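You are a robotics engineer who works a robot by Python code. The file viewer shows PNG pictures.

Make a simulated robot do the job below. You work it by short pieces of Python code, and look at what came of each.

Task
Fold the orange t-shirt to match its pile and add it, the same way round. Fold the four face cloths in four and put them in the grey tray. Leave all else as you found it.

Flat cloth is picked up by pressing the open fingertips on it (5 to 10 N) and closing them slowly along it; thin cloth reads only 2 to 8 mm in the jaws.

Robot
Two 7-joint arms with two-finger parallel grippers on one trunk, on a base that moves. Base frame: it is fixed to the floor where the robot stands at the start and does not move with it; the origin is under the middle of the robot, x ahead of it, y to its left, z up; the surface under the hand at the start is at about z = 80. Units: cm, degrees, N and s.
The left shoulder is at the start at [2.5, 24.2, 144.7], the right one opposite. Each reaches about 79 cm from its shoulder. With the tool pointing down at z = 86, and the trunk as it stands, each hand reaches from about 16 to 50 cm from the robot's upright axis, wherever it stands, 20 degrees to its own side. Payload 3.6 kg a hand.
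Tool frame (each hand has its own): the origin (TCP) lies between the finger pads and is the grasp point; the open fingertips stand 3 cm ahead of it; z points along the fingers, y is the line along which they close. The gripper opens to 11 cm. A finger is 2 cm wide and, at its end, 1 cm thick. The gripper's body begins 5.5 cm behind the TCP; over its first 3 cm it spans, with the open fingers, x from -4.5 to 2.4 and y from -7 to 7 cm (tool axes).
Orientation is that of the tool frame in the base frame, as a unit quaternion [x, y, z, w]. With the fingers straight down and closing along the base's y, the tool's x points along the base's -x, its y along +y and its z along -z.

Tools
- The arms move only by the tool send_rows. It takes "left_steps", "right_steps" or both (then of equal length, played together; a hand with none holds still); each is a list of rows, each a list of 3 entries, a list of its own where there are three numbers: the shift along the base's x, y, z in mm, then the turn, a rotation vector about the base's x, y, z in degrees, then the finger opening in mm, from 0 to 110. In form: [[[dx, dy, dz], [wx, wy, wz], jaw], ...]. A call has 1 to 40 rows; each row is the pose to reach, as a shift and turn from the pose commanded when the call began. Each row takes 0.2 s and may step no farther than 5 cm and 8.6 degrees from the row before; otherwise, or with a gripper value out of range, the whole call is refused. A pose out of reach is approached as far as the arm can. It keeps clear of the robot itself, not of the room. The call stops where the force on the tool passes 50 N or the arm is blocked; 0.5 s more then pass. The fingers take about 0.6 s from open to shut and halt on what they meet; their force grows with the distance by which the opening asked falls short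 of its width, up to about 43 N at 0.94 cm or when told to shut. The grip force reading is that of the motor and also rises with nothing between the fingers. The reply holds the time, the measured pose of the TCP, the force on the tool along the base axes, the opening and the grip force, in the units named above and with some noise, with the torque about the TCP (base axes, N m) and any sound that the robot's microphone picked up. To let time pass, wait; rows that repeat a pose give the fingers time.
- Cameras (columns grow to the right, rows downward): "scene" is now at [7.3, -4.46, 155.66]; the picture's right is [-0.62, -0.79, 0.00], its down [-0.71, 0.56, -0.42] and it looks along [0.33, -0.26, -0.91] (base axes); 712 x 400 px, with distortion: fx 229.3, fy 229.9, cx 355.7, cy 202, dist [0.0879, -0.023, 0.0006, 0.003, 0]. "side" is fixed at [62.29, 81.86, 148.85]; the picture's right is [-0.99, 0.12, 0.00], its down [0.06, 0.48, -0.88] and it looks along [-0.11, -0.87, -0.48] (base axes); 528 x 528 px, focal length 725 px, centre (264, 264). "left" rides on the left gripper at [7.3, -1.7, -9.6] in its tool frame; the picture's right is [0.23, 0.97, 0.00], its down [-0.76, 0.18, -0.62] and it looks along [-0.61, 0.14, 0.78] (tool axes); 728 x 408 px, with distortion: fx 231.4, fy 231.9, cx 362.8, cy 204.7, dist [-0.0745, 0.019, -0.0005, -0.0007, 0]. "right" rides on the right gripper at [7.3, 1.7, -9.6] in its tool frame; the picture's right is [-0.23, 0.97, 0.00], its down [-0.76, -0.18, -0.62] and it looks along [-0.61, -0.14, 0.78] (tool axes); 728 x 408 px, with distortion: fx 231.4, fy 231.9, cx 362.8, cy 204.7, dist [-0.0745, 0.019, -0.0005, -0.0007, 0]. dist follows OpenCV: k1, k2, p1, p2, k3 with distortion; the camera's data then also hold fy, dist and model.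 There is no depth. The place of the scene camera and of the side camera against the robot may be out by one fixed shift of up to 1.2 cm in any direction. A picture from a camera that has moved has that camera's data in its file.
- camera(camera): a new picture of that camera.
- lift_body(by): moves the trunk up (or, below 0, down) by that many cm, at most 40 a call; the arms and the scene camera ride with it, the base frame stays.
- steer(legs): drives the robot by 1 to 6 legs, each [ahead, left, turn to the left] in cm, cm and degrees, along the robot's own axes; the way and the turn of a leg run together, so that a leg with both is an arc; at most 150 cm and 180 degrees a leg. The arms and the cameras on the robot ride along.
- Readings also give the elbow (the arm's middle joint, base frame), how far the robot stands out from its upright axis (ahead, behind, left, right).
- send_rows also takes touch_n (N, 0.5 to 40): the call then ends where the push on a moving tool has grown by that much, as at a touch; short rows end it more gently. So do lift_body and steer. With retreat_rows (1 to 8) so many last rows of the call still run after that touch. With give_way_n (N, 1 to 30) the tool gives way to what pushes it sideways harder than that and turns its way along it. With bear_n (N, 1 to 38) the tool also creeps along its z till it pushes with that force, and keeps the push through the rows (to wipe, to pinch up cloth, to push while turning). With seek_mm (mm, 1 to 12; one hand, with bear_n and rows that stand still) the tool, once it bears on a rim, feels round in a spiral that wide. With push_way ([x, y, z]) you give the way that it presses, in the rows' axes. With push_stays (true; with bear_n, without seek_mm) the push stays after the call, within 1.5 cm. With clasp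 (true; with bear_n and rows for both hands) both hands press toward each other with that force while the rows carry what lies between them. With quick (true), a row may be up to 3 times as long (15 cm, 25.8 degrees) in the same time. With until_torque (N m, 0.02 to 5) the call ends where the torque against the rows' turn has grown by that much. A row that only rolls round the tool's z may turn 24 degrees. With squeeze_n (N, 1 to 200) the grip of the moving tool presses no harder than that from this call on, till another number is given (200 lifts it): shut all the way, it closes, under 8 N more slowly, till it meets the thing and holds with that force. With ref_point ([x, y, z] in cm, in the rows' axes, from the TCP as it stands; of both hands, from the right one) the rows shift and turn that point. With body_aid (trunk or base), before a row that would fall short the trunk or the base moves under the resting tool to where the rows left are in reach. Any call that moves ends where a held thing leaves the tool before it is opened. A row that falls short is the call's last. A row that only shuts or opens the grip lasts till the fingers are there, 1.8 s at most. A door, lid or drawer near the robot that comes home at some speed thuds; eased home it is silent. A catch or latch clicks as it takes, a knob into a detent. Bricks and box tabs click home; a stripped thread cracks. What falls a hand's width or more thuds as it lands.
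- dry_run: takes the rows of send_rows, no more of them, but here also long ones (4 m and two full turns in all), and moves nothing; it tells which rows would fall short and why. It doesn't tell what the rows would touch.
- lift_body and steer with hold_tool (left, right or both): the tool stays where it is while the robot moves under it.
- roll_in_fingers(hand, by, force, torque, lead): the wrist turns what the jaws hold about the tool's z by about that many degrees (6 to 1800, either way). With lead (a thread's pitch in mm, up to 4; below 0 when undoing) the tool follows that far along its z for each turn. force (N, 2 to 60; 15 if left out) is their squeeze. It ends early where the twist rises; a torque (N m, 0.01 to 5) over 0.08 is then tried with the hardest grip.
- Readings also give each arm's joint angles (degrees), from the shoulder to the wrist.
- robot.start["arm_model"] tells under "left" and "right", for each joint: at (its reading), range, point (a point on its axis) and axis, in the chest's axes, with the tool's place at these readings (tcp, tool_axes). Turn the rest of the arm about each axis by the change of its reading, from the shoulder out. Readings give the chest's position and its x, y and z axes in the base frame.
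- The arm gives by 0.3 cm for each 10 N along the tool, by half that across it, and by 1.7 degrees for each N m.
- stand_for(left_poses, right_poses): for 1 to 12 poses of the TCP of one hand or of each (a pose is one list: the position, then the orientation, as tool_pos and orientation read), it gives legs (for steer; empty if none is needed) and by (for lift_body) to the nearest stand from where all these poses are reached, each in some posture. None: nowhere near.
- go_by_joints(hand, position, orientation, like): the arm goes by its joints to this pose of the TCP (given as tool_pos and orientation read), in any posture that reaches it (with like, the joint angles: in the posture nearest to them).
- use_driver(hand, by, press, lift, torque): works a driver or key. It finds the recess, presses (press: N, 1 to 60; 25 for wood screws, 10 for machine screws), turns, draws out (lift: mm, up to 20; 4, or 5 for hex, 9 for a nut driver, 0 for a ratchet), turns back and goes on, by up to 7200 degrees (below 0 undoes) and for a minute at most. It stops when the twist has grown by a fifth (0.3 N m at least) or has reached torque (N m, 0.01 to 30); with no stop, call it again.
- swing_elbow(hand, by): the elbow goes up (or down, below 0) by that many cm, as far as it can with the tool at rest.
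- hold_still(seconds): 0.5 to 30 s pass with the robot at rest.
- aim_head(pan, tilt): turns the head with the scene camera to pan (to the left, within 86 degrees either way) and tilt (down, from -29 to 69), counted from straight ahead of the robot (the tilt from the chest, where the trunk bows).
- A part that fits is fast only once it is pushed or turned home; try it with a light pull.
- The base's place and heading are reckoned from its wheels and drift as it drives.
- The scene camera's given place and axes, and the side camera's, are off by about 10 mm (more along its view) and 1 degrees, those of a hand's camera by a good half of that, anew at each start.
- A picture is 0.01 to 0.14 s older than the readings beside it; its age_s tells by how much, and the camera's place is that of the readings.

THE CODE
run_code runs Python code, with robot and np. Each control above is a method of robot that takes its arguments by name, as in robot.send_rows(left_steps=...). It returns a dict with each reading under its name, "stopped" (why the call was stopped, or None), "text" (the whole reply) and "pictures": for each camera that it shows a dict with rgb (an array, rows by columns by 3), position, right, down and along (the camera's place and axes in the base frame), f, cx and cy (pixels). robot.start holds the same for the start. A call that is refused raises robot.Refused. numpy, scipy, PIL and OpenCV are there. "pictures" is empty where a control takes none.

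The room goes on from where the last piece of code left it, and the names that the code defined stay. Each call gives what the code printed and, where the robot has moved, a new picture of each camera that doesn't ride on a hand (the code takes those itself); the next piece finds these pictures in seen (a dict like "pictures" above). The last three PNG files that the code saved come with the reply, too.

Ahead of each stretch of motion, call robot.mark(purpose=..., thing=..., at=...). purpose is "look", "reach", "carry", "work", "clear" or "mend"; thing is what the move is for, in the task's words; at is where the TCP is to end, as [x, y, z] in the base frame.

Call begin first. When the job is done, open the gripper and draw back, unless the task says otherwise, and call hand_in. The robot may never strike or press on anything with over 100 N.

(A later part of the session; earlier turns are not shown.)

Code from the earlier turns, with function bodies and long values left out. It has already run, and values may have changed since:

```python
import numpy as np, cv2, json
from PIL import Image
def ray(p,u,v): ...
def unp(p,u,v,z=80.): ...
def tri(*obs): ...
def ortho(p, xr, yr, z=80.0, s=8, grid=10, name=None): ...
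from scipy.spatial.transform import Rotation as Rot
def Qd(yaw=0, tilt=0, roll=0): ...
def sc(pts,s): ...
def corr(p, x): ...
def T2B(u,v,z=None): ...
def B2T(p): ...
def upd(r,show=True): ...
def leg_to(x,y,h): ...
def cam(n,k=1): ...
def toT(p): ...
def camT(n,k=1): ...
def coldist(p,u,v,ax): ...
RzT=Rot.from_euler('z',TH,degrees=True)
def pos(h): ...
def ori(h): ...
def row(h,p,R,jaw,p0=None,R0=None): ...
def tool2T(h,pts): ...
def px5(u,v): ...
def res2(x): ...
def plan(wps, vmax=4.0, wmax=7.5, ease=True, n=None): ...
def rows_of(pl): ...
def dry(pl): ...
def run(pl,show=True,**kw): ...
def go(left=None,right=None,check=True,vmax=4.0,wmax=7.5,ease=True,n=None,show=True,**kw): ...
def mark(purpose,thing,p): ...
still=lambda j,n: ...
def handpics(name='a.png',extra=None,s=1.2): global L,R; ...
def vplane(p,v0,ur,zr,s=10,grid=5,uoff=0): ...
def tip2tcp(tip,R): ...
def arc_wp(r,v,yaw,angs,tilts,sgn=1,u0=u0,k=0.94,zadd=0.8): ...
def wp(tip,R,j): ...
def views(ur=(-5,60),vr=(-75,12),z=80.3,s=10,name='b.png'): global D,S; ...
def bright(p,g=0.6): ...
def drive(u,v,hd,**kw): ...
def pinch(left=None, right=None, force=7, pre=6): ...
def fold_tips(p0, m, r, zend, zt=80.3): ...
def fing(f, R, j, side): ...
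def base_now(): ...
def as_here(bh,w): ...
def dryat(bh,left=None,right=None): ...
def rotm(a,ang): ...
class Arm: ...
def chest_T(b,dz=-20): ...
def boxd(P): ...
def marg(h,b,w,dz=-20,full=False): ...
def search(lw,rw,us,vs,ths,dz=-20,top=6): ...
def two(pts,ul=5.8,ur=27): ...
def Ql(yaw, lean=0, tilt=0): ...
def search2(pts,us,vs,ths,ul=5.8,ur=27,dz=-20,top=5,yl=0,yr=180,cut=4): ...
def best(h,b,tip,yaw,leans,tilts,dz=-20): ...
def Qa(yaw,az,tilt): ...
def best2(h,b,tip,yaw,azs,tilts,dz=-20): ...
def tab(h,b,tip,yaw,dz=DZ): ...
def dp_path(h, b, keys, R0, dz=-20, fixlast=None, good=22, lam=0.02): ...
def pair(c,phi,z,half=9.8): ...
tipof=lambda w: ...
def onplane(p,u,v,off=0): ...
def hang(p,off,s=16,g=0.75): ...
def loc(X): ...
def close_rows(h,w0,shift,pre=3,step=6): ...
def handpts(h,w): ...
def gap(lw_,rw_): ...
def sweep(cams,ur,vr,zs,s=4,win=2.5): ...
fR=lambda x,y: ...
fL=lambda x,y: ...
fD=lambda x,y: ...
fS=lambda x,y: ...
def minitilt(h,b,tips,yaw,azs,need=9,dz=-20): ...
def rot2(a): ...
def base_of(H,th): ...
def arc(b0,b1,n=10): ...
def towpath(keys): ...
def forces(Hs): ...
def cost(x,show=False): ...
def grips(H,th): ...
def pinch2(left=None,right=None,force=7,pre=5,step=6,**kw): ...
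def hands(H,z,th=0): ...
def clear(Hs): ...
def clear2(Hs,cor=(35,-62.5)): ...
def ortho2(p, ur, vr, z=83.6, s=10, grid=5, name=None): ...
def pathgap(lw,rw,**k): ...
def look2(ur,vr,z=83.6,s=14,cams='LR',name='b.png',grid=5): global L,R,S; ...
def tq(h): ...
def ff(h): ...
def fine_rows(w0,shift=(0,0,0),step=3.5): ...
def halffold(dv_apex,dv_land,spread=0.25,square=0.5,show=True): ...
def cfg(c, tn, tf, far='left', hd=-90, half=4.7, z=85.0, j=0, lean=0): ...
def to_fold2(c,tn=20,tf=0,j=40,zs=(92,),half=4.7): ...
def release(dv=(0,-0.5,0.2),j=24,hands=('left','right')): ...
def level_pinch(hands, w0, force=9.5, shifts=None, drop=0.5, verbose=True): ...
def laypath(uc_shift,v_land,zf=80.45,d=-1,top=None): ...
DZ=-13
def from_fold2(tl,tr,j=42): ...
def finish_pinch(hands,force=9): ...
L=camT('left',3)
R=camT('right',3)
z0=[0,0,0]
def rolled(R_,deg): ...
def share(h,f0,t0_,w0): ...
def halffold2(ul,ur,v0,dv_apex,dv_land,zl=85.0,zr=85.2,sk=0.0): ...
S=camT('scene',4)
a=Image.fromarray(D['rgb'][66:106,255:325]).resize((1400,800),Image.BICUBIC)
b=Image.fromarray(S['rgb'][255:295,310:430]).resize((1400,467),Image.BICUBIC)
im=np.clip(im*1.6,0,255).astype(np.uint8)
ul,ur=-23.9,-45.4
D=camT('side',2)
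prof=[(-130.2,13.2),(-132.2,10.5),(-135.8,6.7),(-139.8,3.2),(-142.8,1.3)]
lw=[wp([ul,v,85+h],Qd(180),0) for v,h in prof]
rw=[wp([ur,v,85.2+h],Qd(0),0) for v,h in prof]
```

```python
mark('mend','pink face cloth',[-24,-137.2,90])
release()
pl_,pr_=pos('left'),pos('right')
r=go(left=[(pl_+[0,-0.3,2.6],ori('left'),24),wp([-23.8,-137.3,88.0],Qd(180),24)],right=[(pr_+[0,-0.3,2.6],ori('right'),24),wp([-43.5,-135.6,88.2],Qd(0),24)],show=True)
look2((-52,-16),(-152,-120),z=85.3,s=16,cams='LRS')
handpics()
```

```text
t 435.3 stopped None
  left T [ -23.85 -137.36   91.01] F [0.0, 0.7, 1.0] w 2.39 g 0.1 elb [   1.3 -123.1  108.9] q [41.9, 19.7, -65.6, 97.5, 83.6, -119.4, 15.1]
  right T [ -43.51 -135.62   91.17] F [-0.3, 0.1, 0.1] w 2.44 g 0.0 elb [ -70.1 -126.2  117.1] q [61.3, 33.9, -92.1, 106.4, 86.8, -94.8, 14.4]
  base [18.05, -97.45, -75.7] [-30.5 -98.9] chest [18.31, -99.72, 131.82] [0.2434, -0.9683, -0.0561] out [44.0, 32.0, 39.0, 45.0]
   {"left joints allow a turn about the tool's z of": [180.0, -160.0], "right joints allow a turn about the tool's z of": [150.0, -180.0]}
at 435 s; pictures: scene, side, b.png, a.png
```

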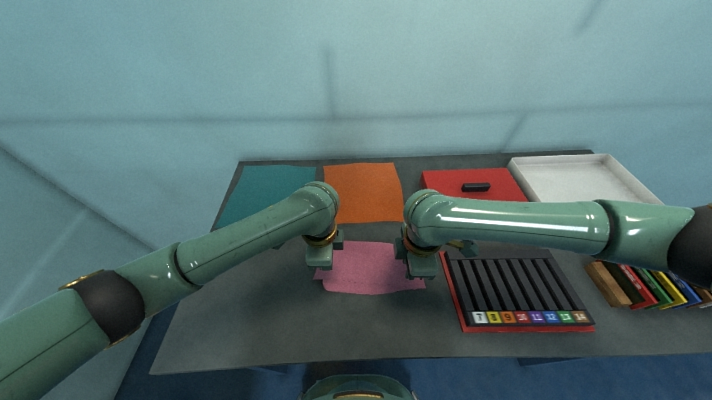

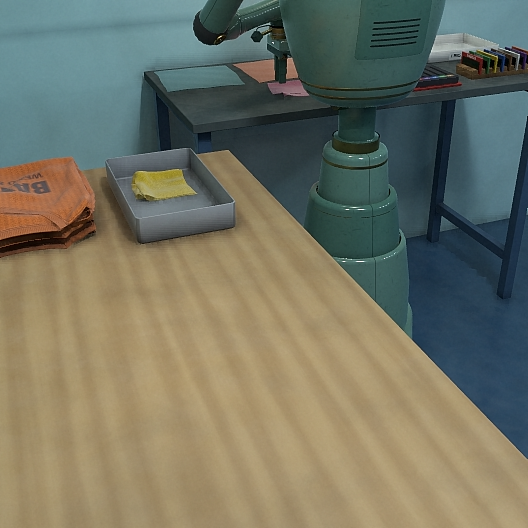

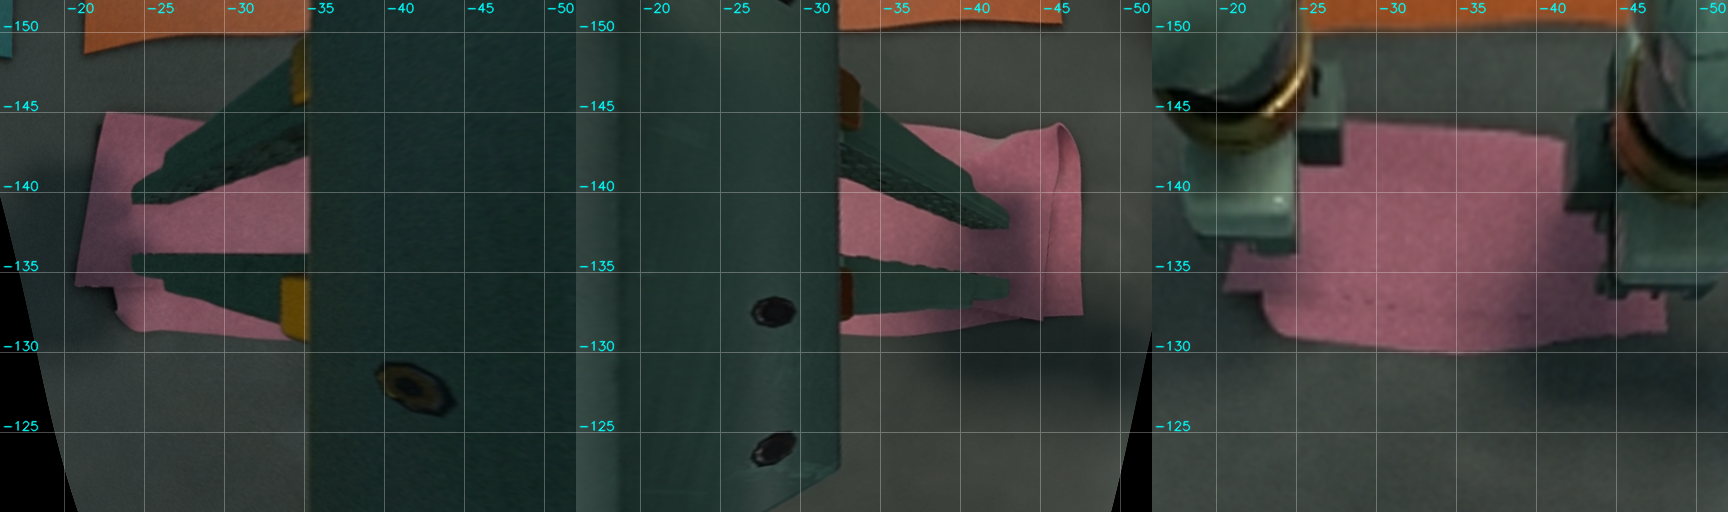

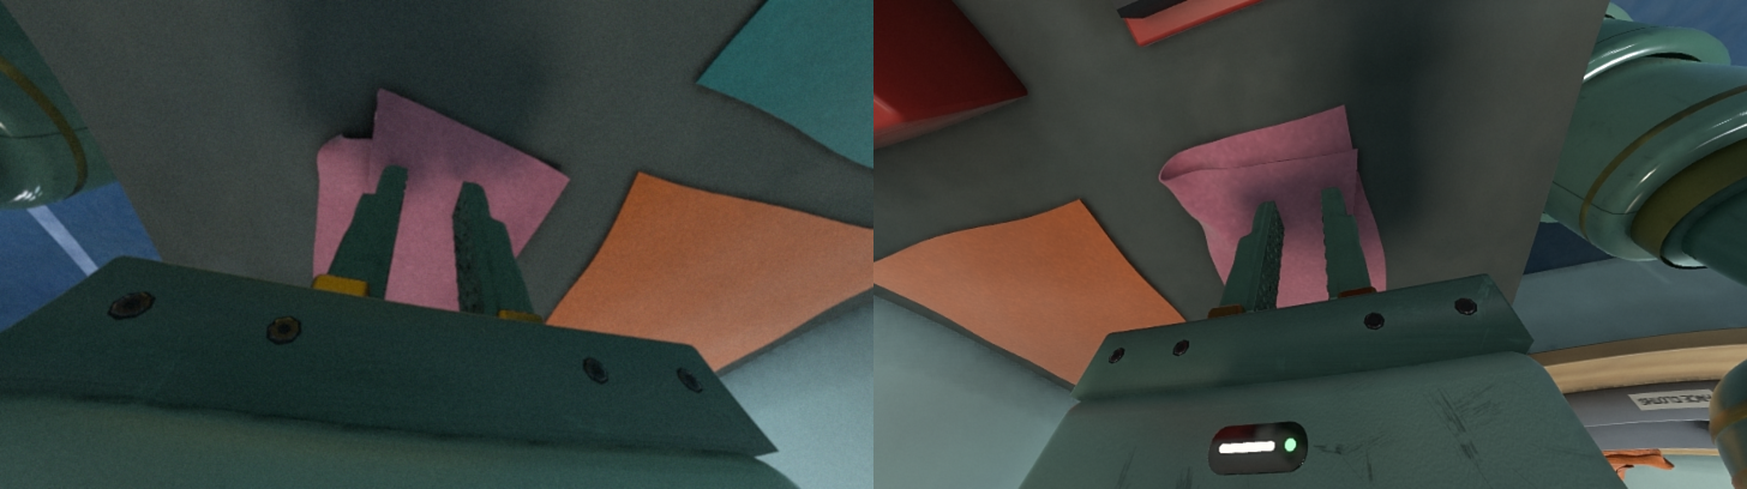

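```python
r=go(left=[wp([-23.8,-137.3,85.75],rolled(Qd(180),-0.4),24)],right=[wp([-43.5,-135.6,85.95],Qd(0),24)],show=False)
def slide_rows(d,yaw,j,n=6,pre=3,drop=3):
    rows=[[[0,0,-drop*min(1,(i+1)/2)],z0,float(j)] for i in range(pre)]
    w=np.ones(n); w[0]=w[-1]=0.5; fs=np.cumsum(w)/w.sum()
    for f in fs:
        dd=RzT.apply([d[0]*f,d[1]*f,0])*10
        rows.append([[float(dd[0]),float(dd[1]),-drop],[0,0,float(yaw*f)],float(j)])
    return rows
r=upd(robot.send_rows(left_steps=slide_rows((-1.8,2.6),6.5,24,pre=4),right_steps=slide_rows((-1.8,0.2),6.5,24,pre=4),bear_n=3,push_way=[0,0,-1]))
look2((-52,-16),(-152,-120),z=85.3,s=16,cams='LRS')
handpics()
```

```text
t 439.0 stopped None
  left T [ -25.56 -134.68   88.34] F [-0.1, 0.2, 1.9] w 2.39 g 0.1 elb [   0.2 -121.5  107.2] q [37.7, 17.8, -67.4, 97.2, 77.5, -116.2, 21.6]
  right T [ -45.13 -135.41   88.33] F [1.7, -0.1, 3.5] w 2.44 g 0.0 elb [ -70.8 -125.   116.1] q [58.1, 35.4, -92.5, 103.7, 82.6, -90.1, 2.9]
  base [18.05, -97.45, -75.7] [-30.5 -98.9] chest [18.32, -99.7, 131.82] [0.2434, -0.9683, -0.0559] out [42.0, 32.0, 38.0, 46.0]
   {"left joints allow a turn about the tool's z of": [190.0, -170.0], "right joints allow a turn about the tool's z of": [170.0, -170.0]}
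at 439 s; pictures: scene, side, b.png, a.png
```

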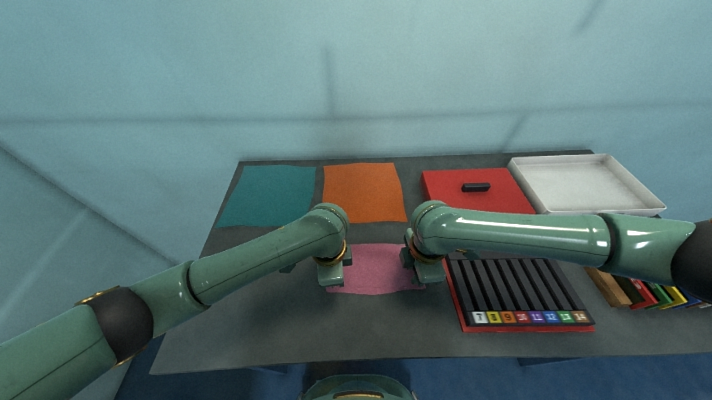

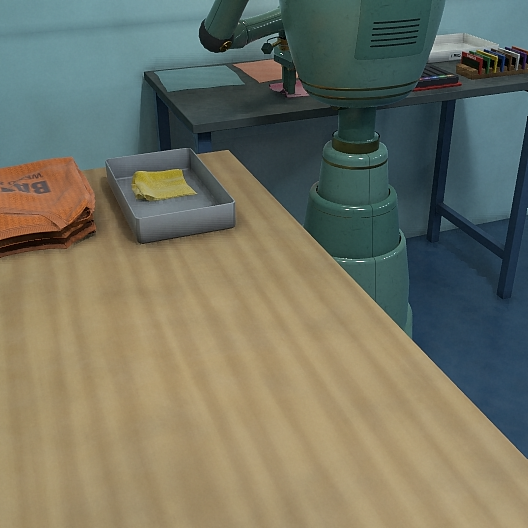

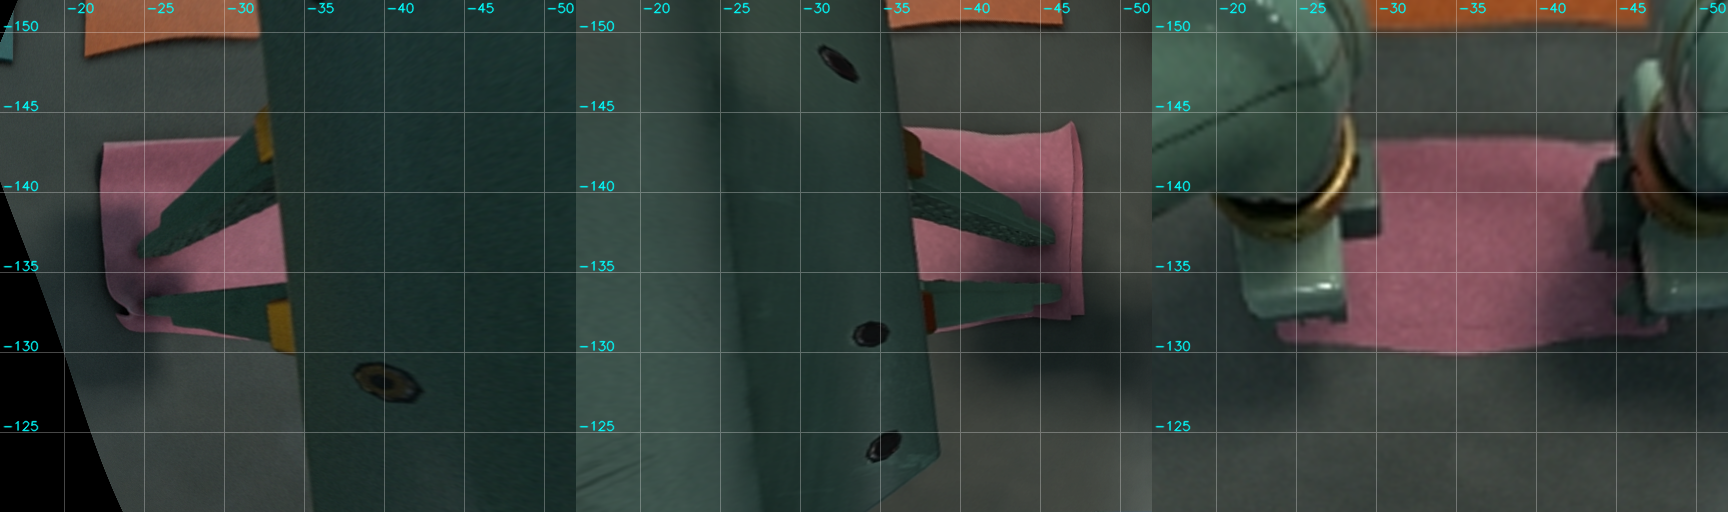

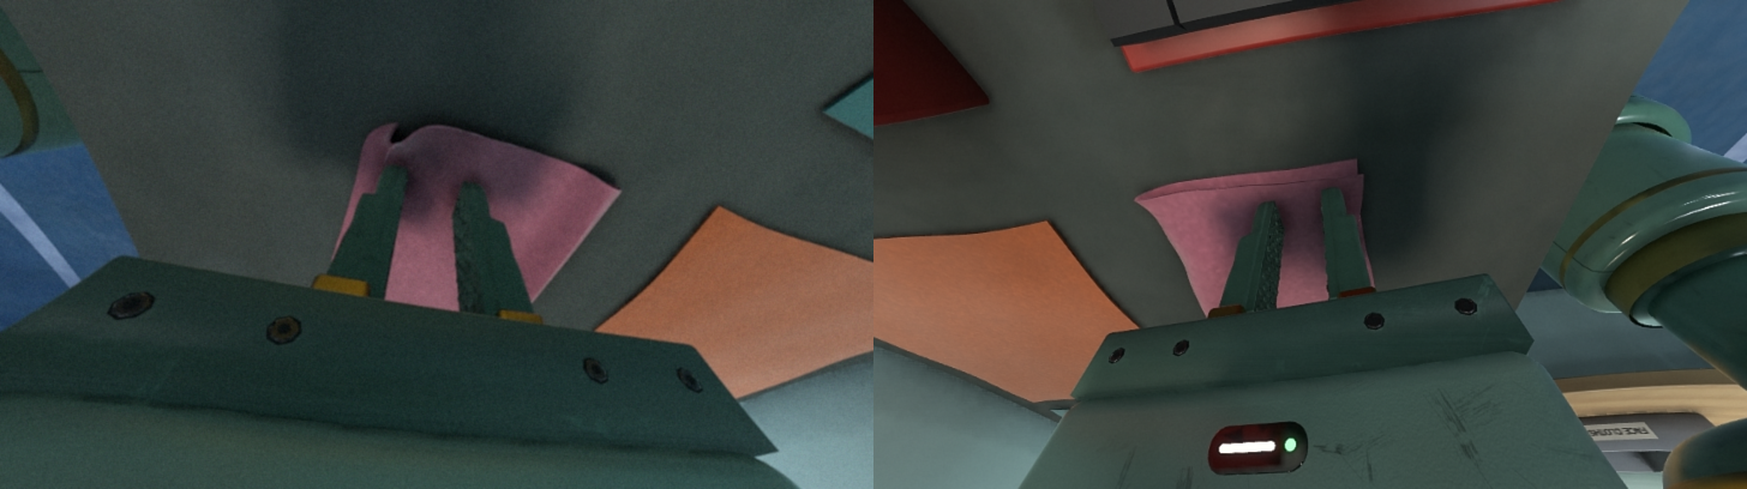

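```python
lw,rw=to_fold2((-34.9,-137.2),22,0,half=5.2)
lw[0]=(pos('left')+[0,0,3.5],ori('left'),26); rw[0]=(pos('right')+[0,0,3.5],ori('right'),26)
print(pathgap(lw,rw))
mark('reach','pink face cloth',lw[-1][0])
r=go(left=lw,right=rw)
look2((-52,-18),(-150,-124),z=85.3,s=17,cams='LRS')
handpics()
```

```text
5.2
t 443.8 stopped None
  left T [ -34.93 -142.41   94.91] F [0.1, 0.8, 1.5] w 3.98 g 0.2 elb [ -10.3 -127.4  112.1] q [52.0, -1.6, -65.2, 73.9, 84.3, -121.4, -75.2]
  right T [ -35.   -130.99   95.15] F [-0.5, 0.1, -0.1] w 4.05 g 0.1 elb [ -64.  -125.4  111.8] q [51.7, 21.8, -90.9, 121.4, 68.2, -121.5, 136.5]
  base [18.05, -97.45, -75.7] [-30.5 -98.9] chest [18.3, -99.71, 131.78] [0.2434, -0.9683, -0.0561] out [54.0, 32.0, 30.0, 38.0]
   {"left joints allow a turn about the tool's z of": [90.0, -250.0], "right joints allow a turn about the tool's z of": [90.0, -340.0]}
at 444 s; pictures: scene, side, b.png, a.png
```

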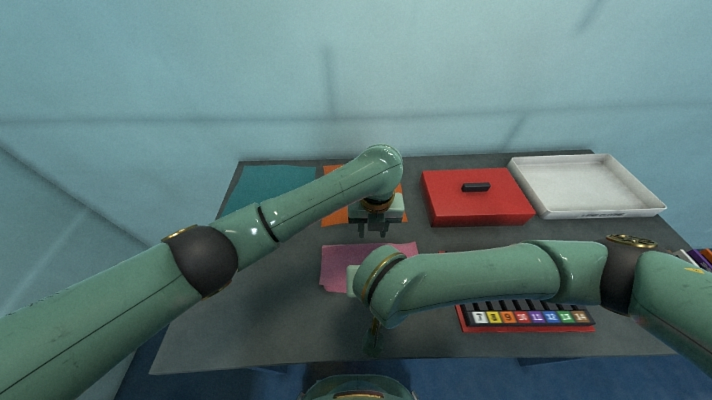

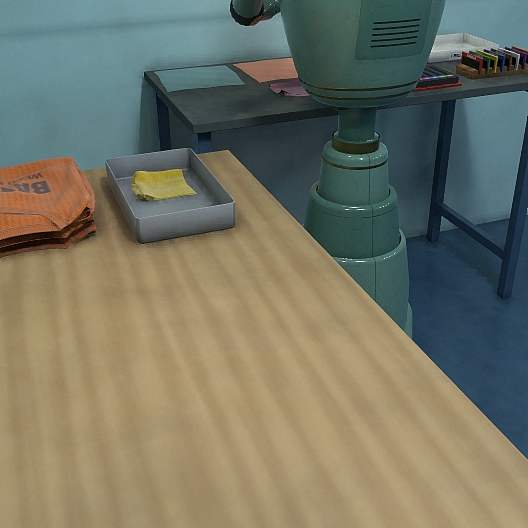

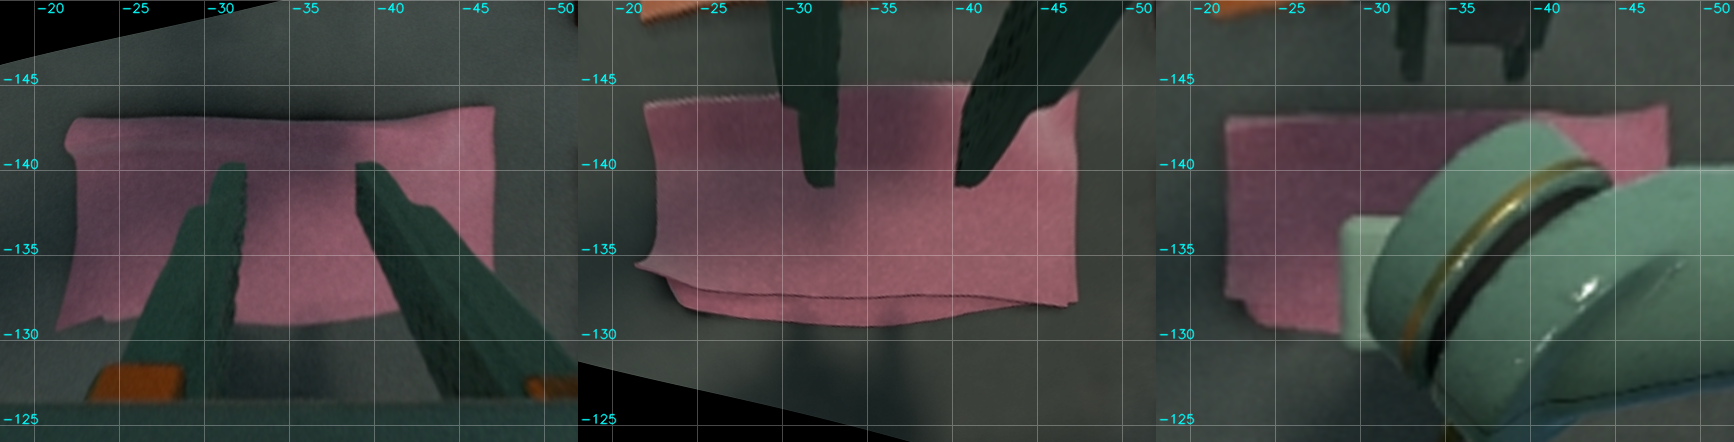

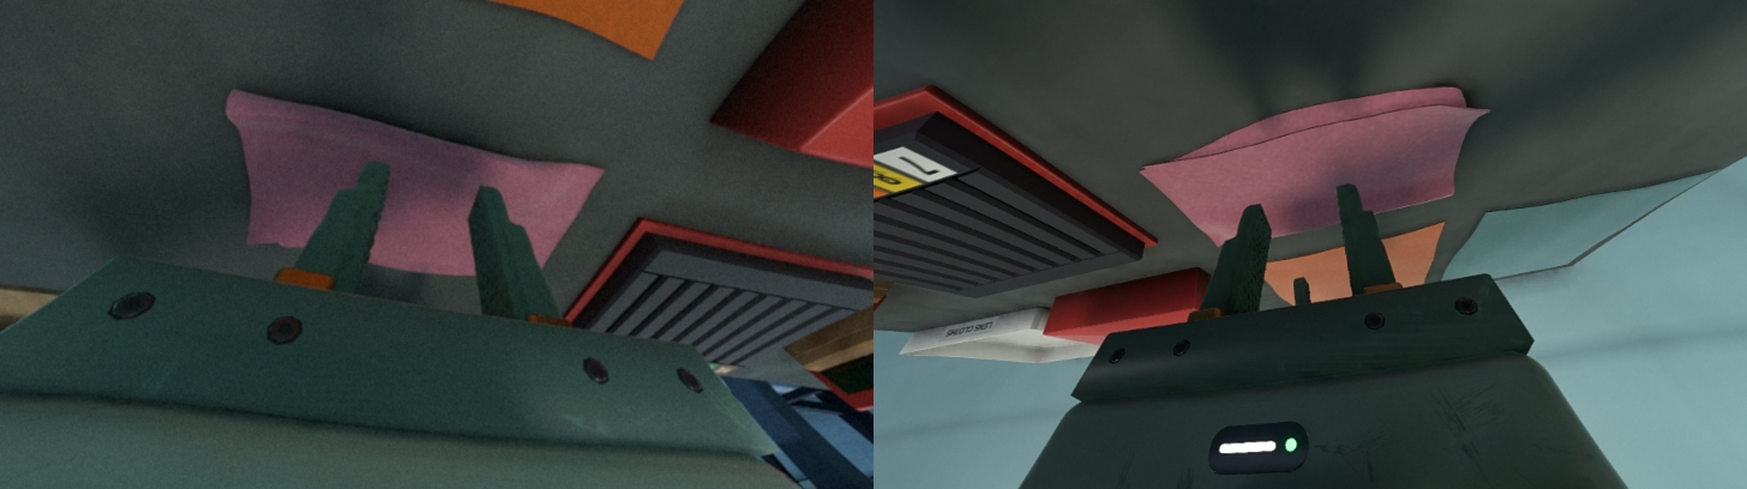

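```python
Rz=Rot.from_euler('z',-90,degrees=True)
lw=[wp([-34.8,-142.1,86.2],Rz*Qd(0,-4,180),41)]; rw=[wp([-34.8,-132.5,86.2],Rz*Qd(0,24,0),41)]
print(gap(lw[0],rw[0]))
r=go(left=lw,right=rw,show=False)
print(pos('left'),pos('right'),ff('left'),ff('right'))
look2((-44,-26),(-148,-127),z=85.3,s=34,cams='LR')
Image.fromarray(np.hstack([L['rgb'][80:280,240:480],R['rgb'][80:280,240:480]])).resize((1680,700),Image.LANCZOS).save('a.png')
```

```text
5.5436421718123645
[ -34.74179406 -142.32543267   89.19      ] [ -34.82438951 -131.26748629   88.9       ] [0.24868989 0.96858316 1.7       ] [-0.38743326  0.09947595  0.2       ]
at 445 s; pictures: scene, side, b.png, a.png
```

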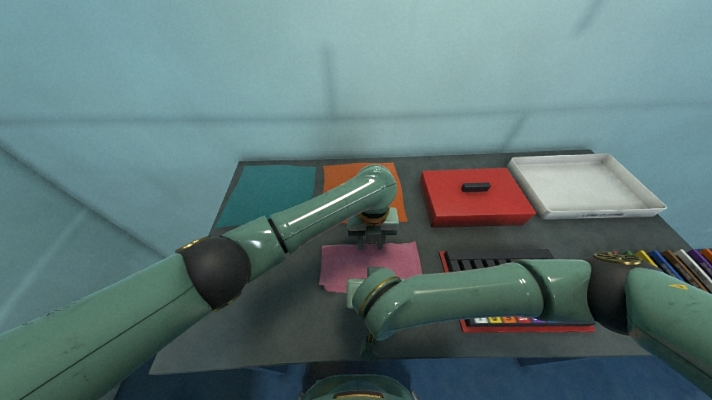

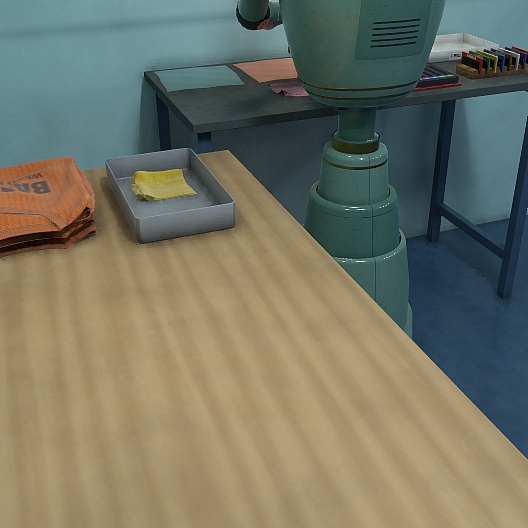

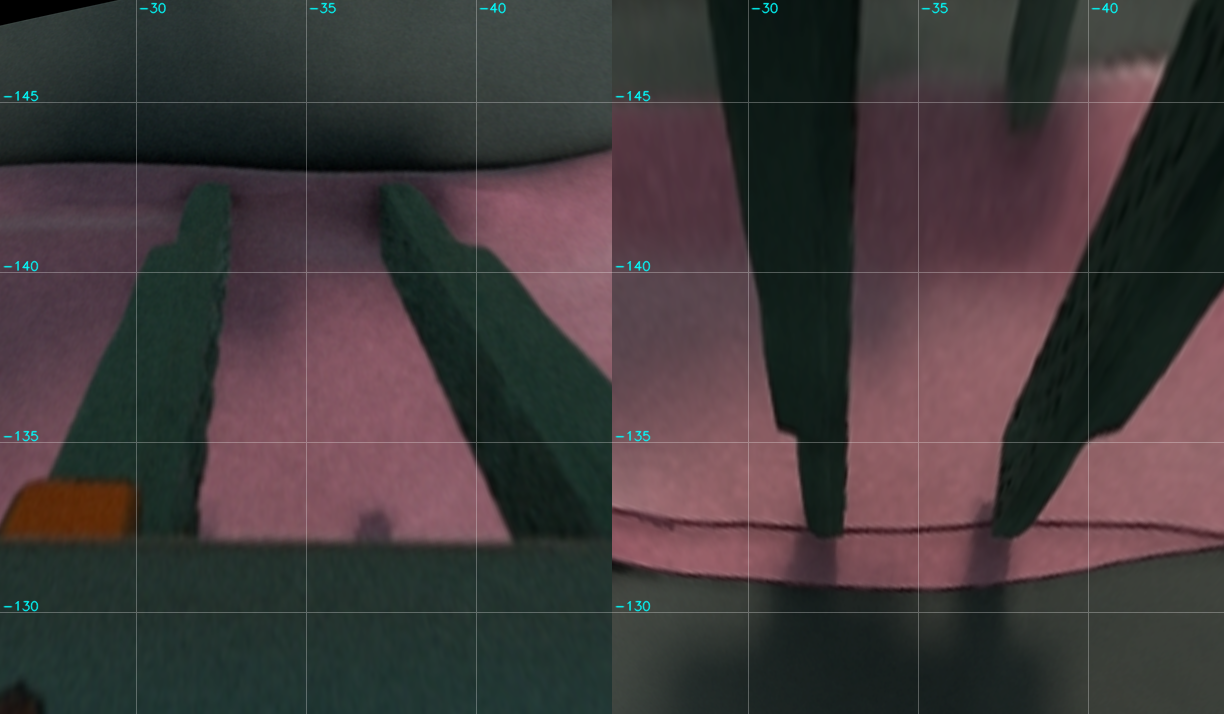

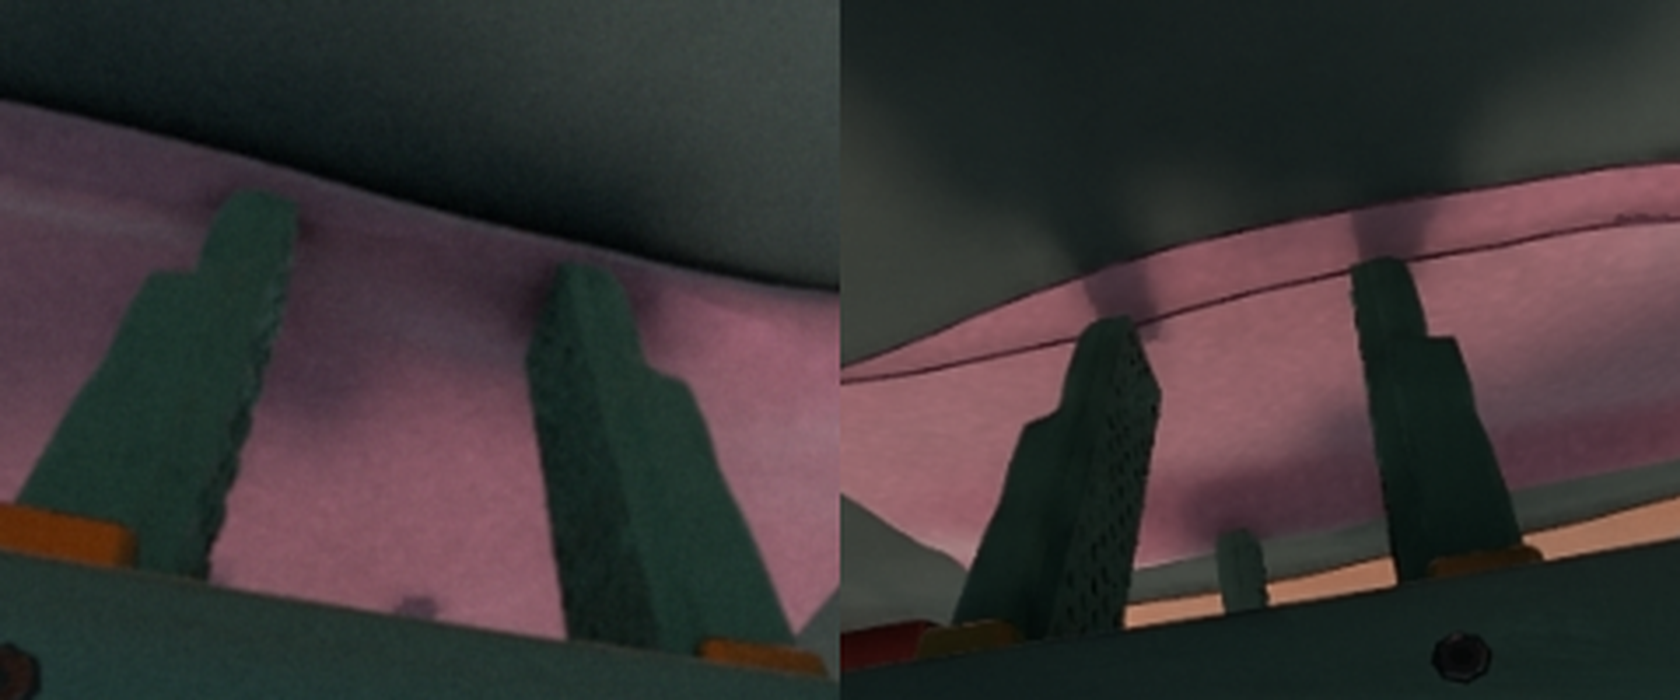

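```python
r=go(left=[wp([-34.8,-142.1,85.7],rolled(Rz*Qd(0,-4,180),-0.2),41)],right=[wp([-34.8,-132.55,86.05],Rz*Qd(0,24,0),41)],show=False,n=2,ease=False)
mark('work','pink face cloth',[-34.8,-142.3,88.3])
r=level_pinch(('left','right'),41,force=9)
print(pos('left'),pos('right'))
look2((-52,-18),(-150,-124),z=85.3,s=17,cams='LRS')
Image.fromarray(np.hstack([L['rgb'][80:280,240:480],R['rgb'][80:280,240:480]])).resize((1680,700),Image.LANCZOS).save('a.png')
```

```text
left Fz 4.8 share 0.55 turn 0.25 z 88.07
right Fz 8.3 share -0.12 turn 0.0 z 88.26
stopped None [('left', 0.55, 31.0), ('right', 0.37, 15.5)] t 455.5
[ -34.85776227 -142.25435966   88.2       ] [ -34.74690285 -131.28738149   88.26      ]
at 456 s; pictures: scene, side, b.png, a.png
```

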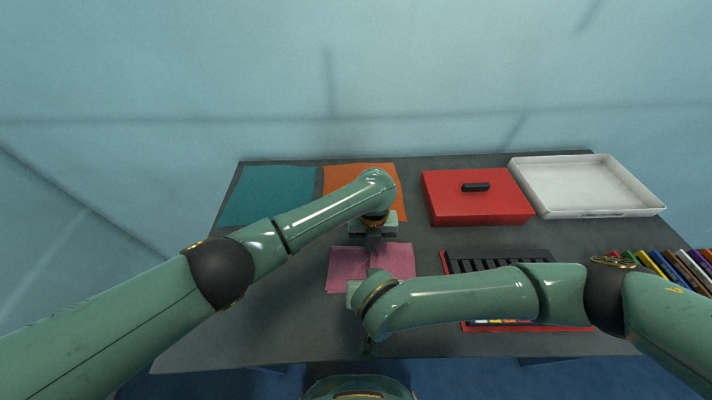

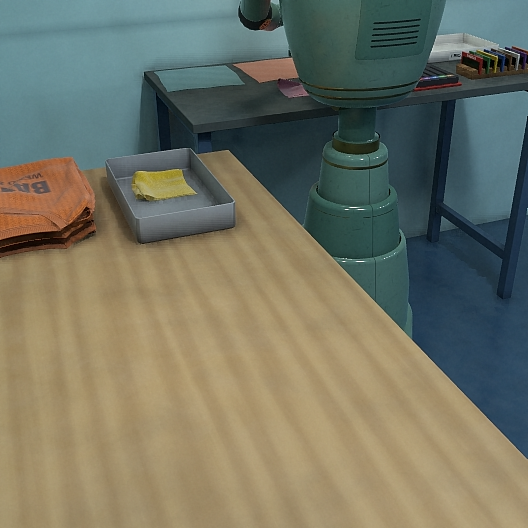

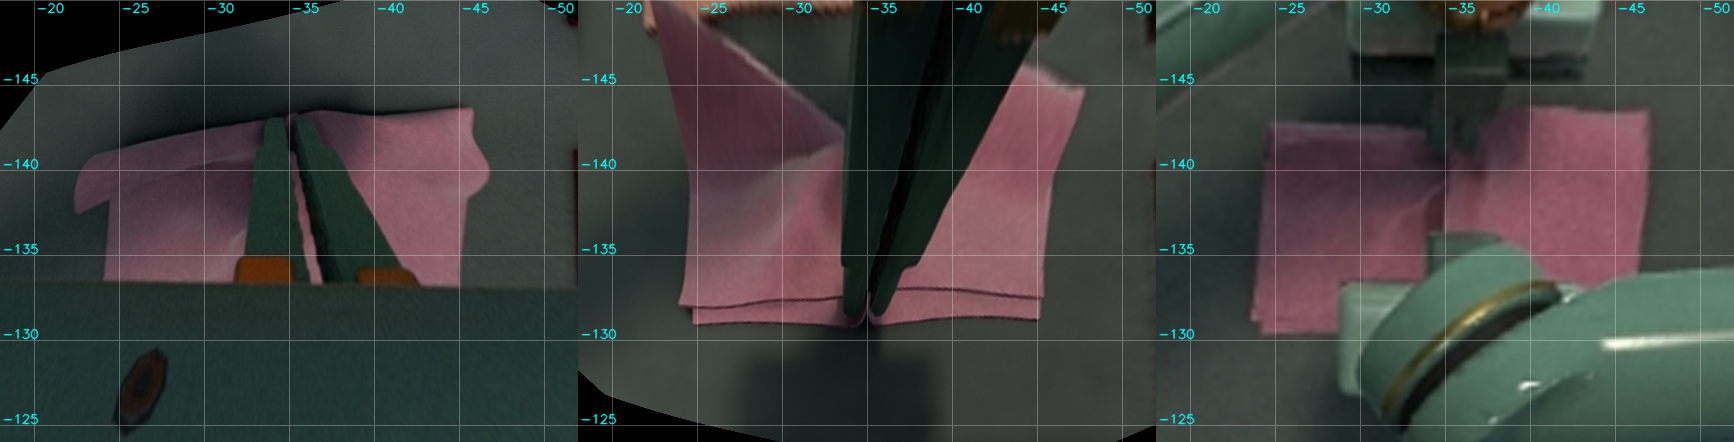

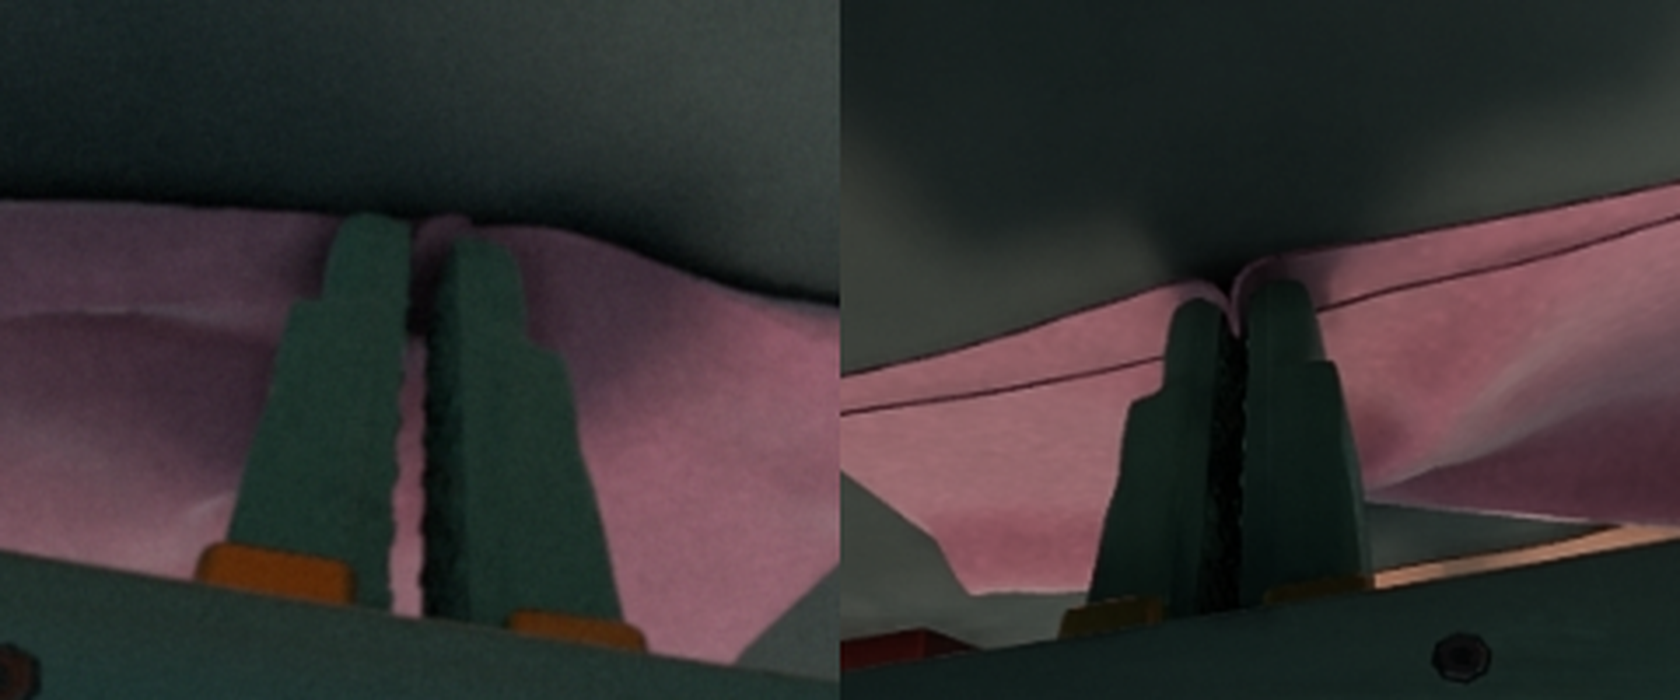

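```python
pl_,pr_=pos('left'),pos('right')
mark('carry','pink face cloth',pl_+[0,0,15])
r=go(left=[(pl_+[0,0,15],ori('left'),0)],right=[(pr_+[0,0,15],ori('right'),0)],vmax=2.5)
handpics()
for b in((-18.5,-76,0),(-18.5,-73,0),(-18.5,-70,0),(-19.5,-73,0)):
    out=[]
    for v,h in((-81,15),(-81,12.6),(-75,6.5),(-68.5,1.25)):
        out.append((round(marg('left',b,wp([29.4,v,80.45+h],Qd(0,-4,180),0),DZ)),round(marg('right',b,wp([19.8,v,80.8+h],Qd(0,24,0),0),DZ))))
    print(b,out)
```

```text
t 458.3 stopped None
  left T [ -34.84 -142.31  102.96] F [0.1, 1.2, 1.5] w 0.23 g 17.4 elb [  -9.8 -130.4  116.4] q [61.5, -0.7, -64.7, 77.9, 107.0, -135.1, -62.0]
  right T [ -34.74 -131.3   102.82] F [-0.4, -0.5, 0.1] w 0.32 g 13.9 elb [ -62.7 -128.3  115. ] q [59.6, 19.5, -86.3, 129.3, 88.4, -138.7, 151.1]
  base [18.05, -97.45, -75.7] [-30.5 -98.9] chest [18.28, -99.7, 131.8] [0.2434, -0.9683, -0.0561] out [54.0, 32.0, 30.0, 38.0]
   {"left joints allow a turn about the tool's z of": [120.0, -280.0], "right joints allow a turn about the tool's z of": [20.0, -320.0]}
(-18.5, -76, 0) [(19, 24), (16, 27), (19, 35), (19, 22)]
(-18.5, -73, 0) [(12, 21), (10, 23), (14, 39), (15, 27)]
(-18.5, -70, 0) [(3, 18), (1, 20), (8, 35), (10, 33)]
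(-19.5, -73, 0) [(9, 22), (7, 25), (10, 40), (11, 27)]
at 459 s; pictures: scene, side, a.png
```

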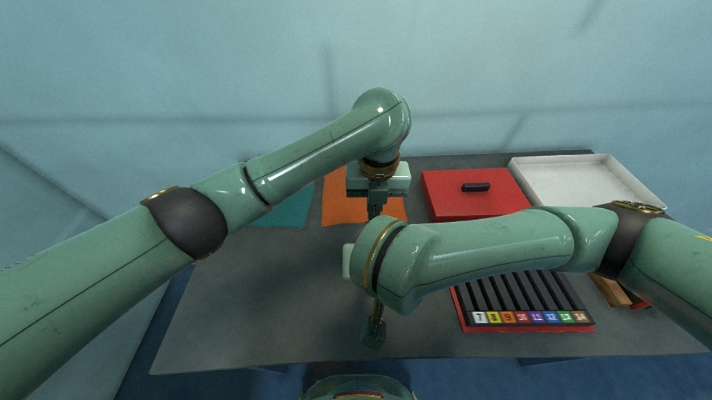

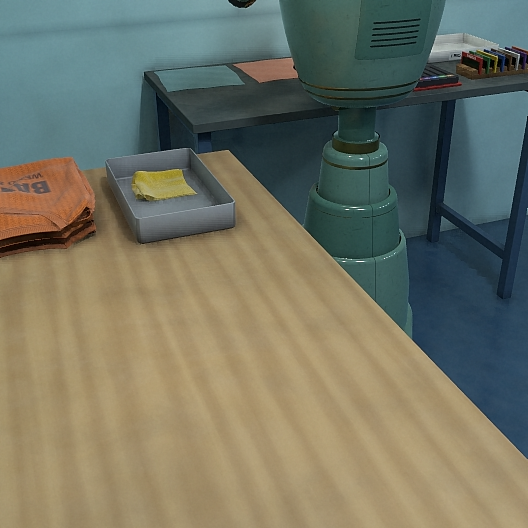

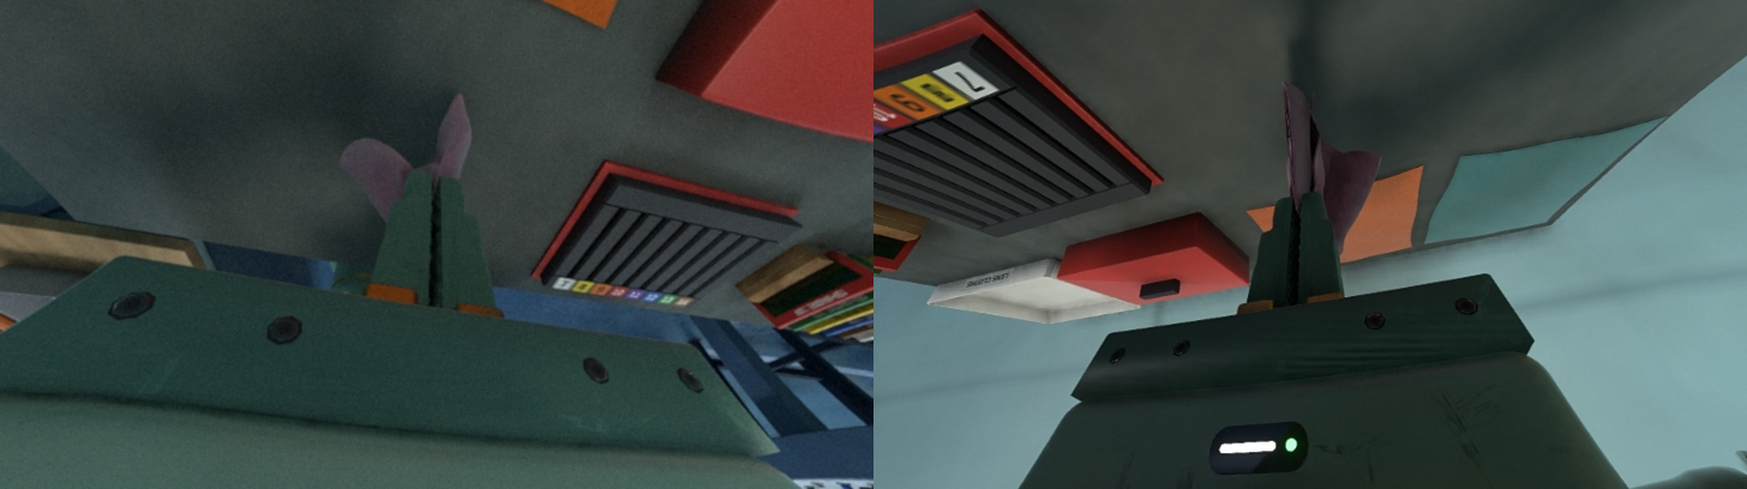

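```python
print(tri((L,343/1.2,152/1.2),(R,(1380-874)/1.2,153/1.2)))
mark('carry','pink face cloth',[25,-81,103])
r=drive(-18.8,-77,0)
D=camT('side',2)
look2((8,40),(-104,-58),z=81,s=11,cams='LRS')
Image.fromarray(D['rgb'][60:260,80:280]).resize((1000,1000),Image.BICUBIC).save('c.png')
handpics()
```

```text
(array([ -28.61209215, -138.69678665,   91.41271326]), [0.055199786829053896, 0.05519978682904655])
leg [-8.1 26.3 90.1]
t 463.2 stopped None
  left T [ 23.81 -82.34 102.95] F [-1.9, 0.2, 1.7] w 0.23 g 16.7 elb [ 12.2 -57.1 116.4] q [61.5, -0.7, -64.7, 78.0, 107.0, -135.1, -62.1]
  right T [ 12.77 -82.13 102.79] F [0.7, -0.2, 0.0] w 0.32 g 14.5 elb [   9.6 -110.1  115. ] q [59.6, 19.5, -86.4, 129.2, 88.5, -138.8, 151.3]
  base [23.47, -74.22, 13.4] [-19.4 -77.7] chest [25.5, -73.76, 131.79] [0.9709, 0.2328, -0.0557] out [54.0, 32.0, 30.0, 38.0]
   {'cut short': 'leg 1'}
at 465 s; pictures: scene, side, b.png, c.png, a.png
```

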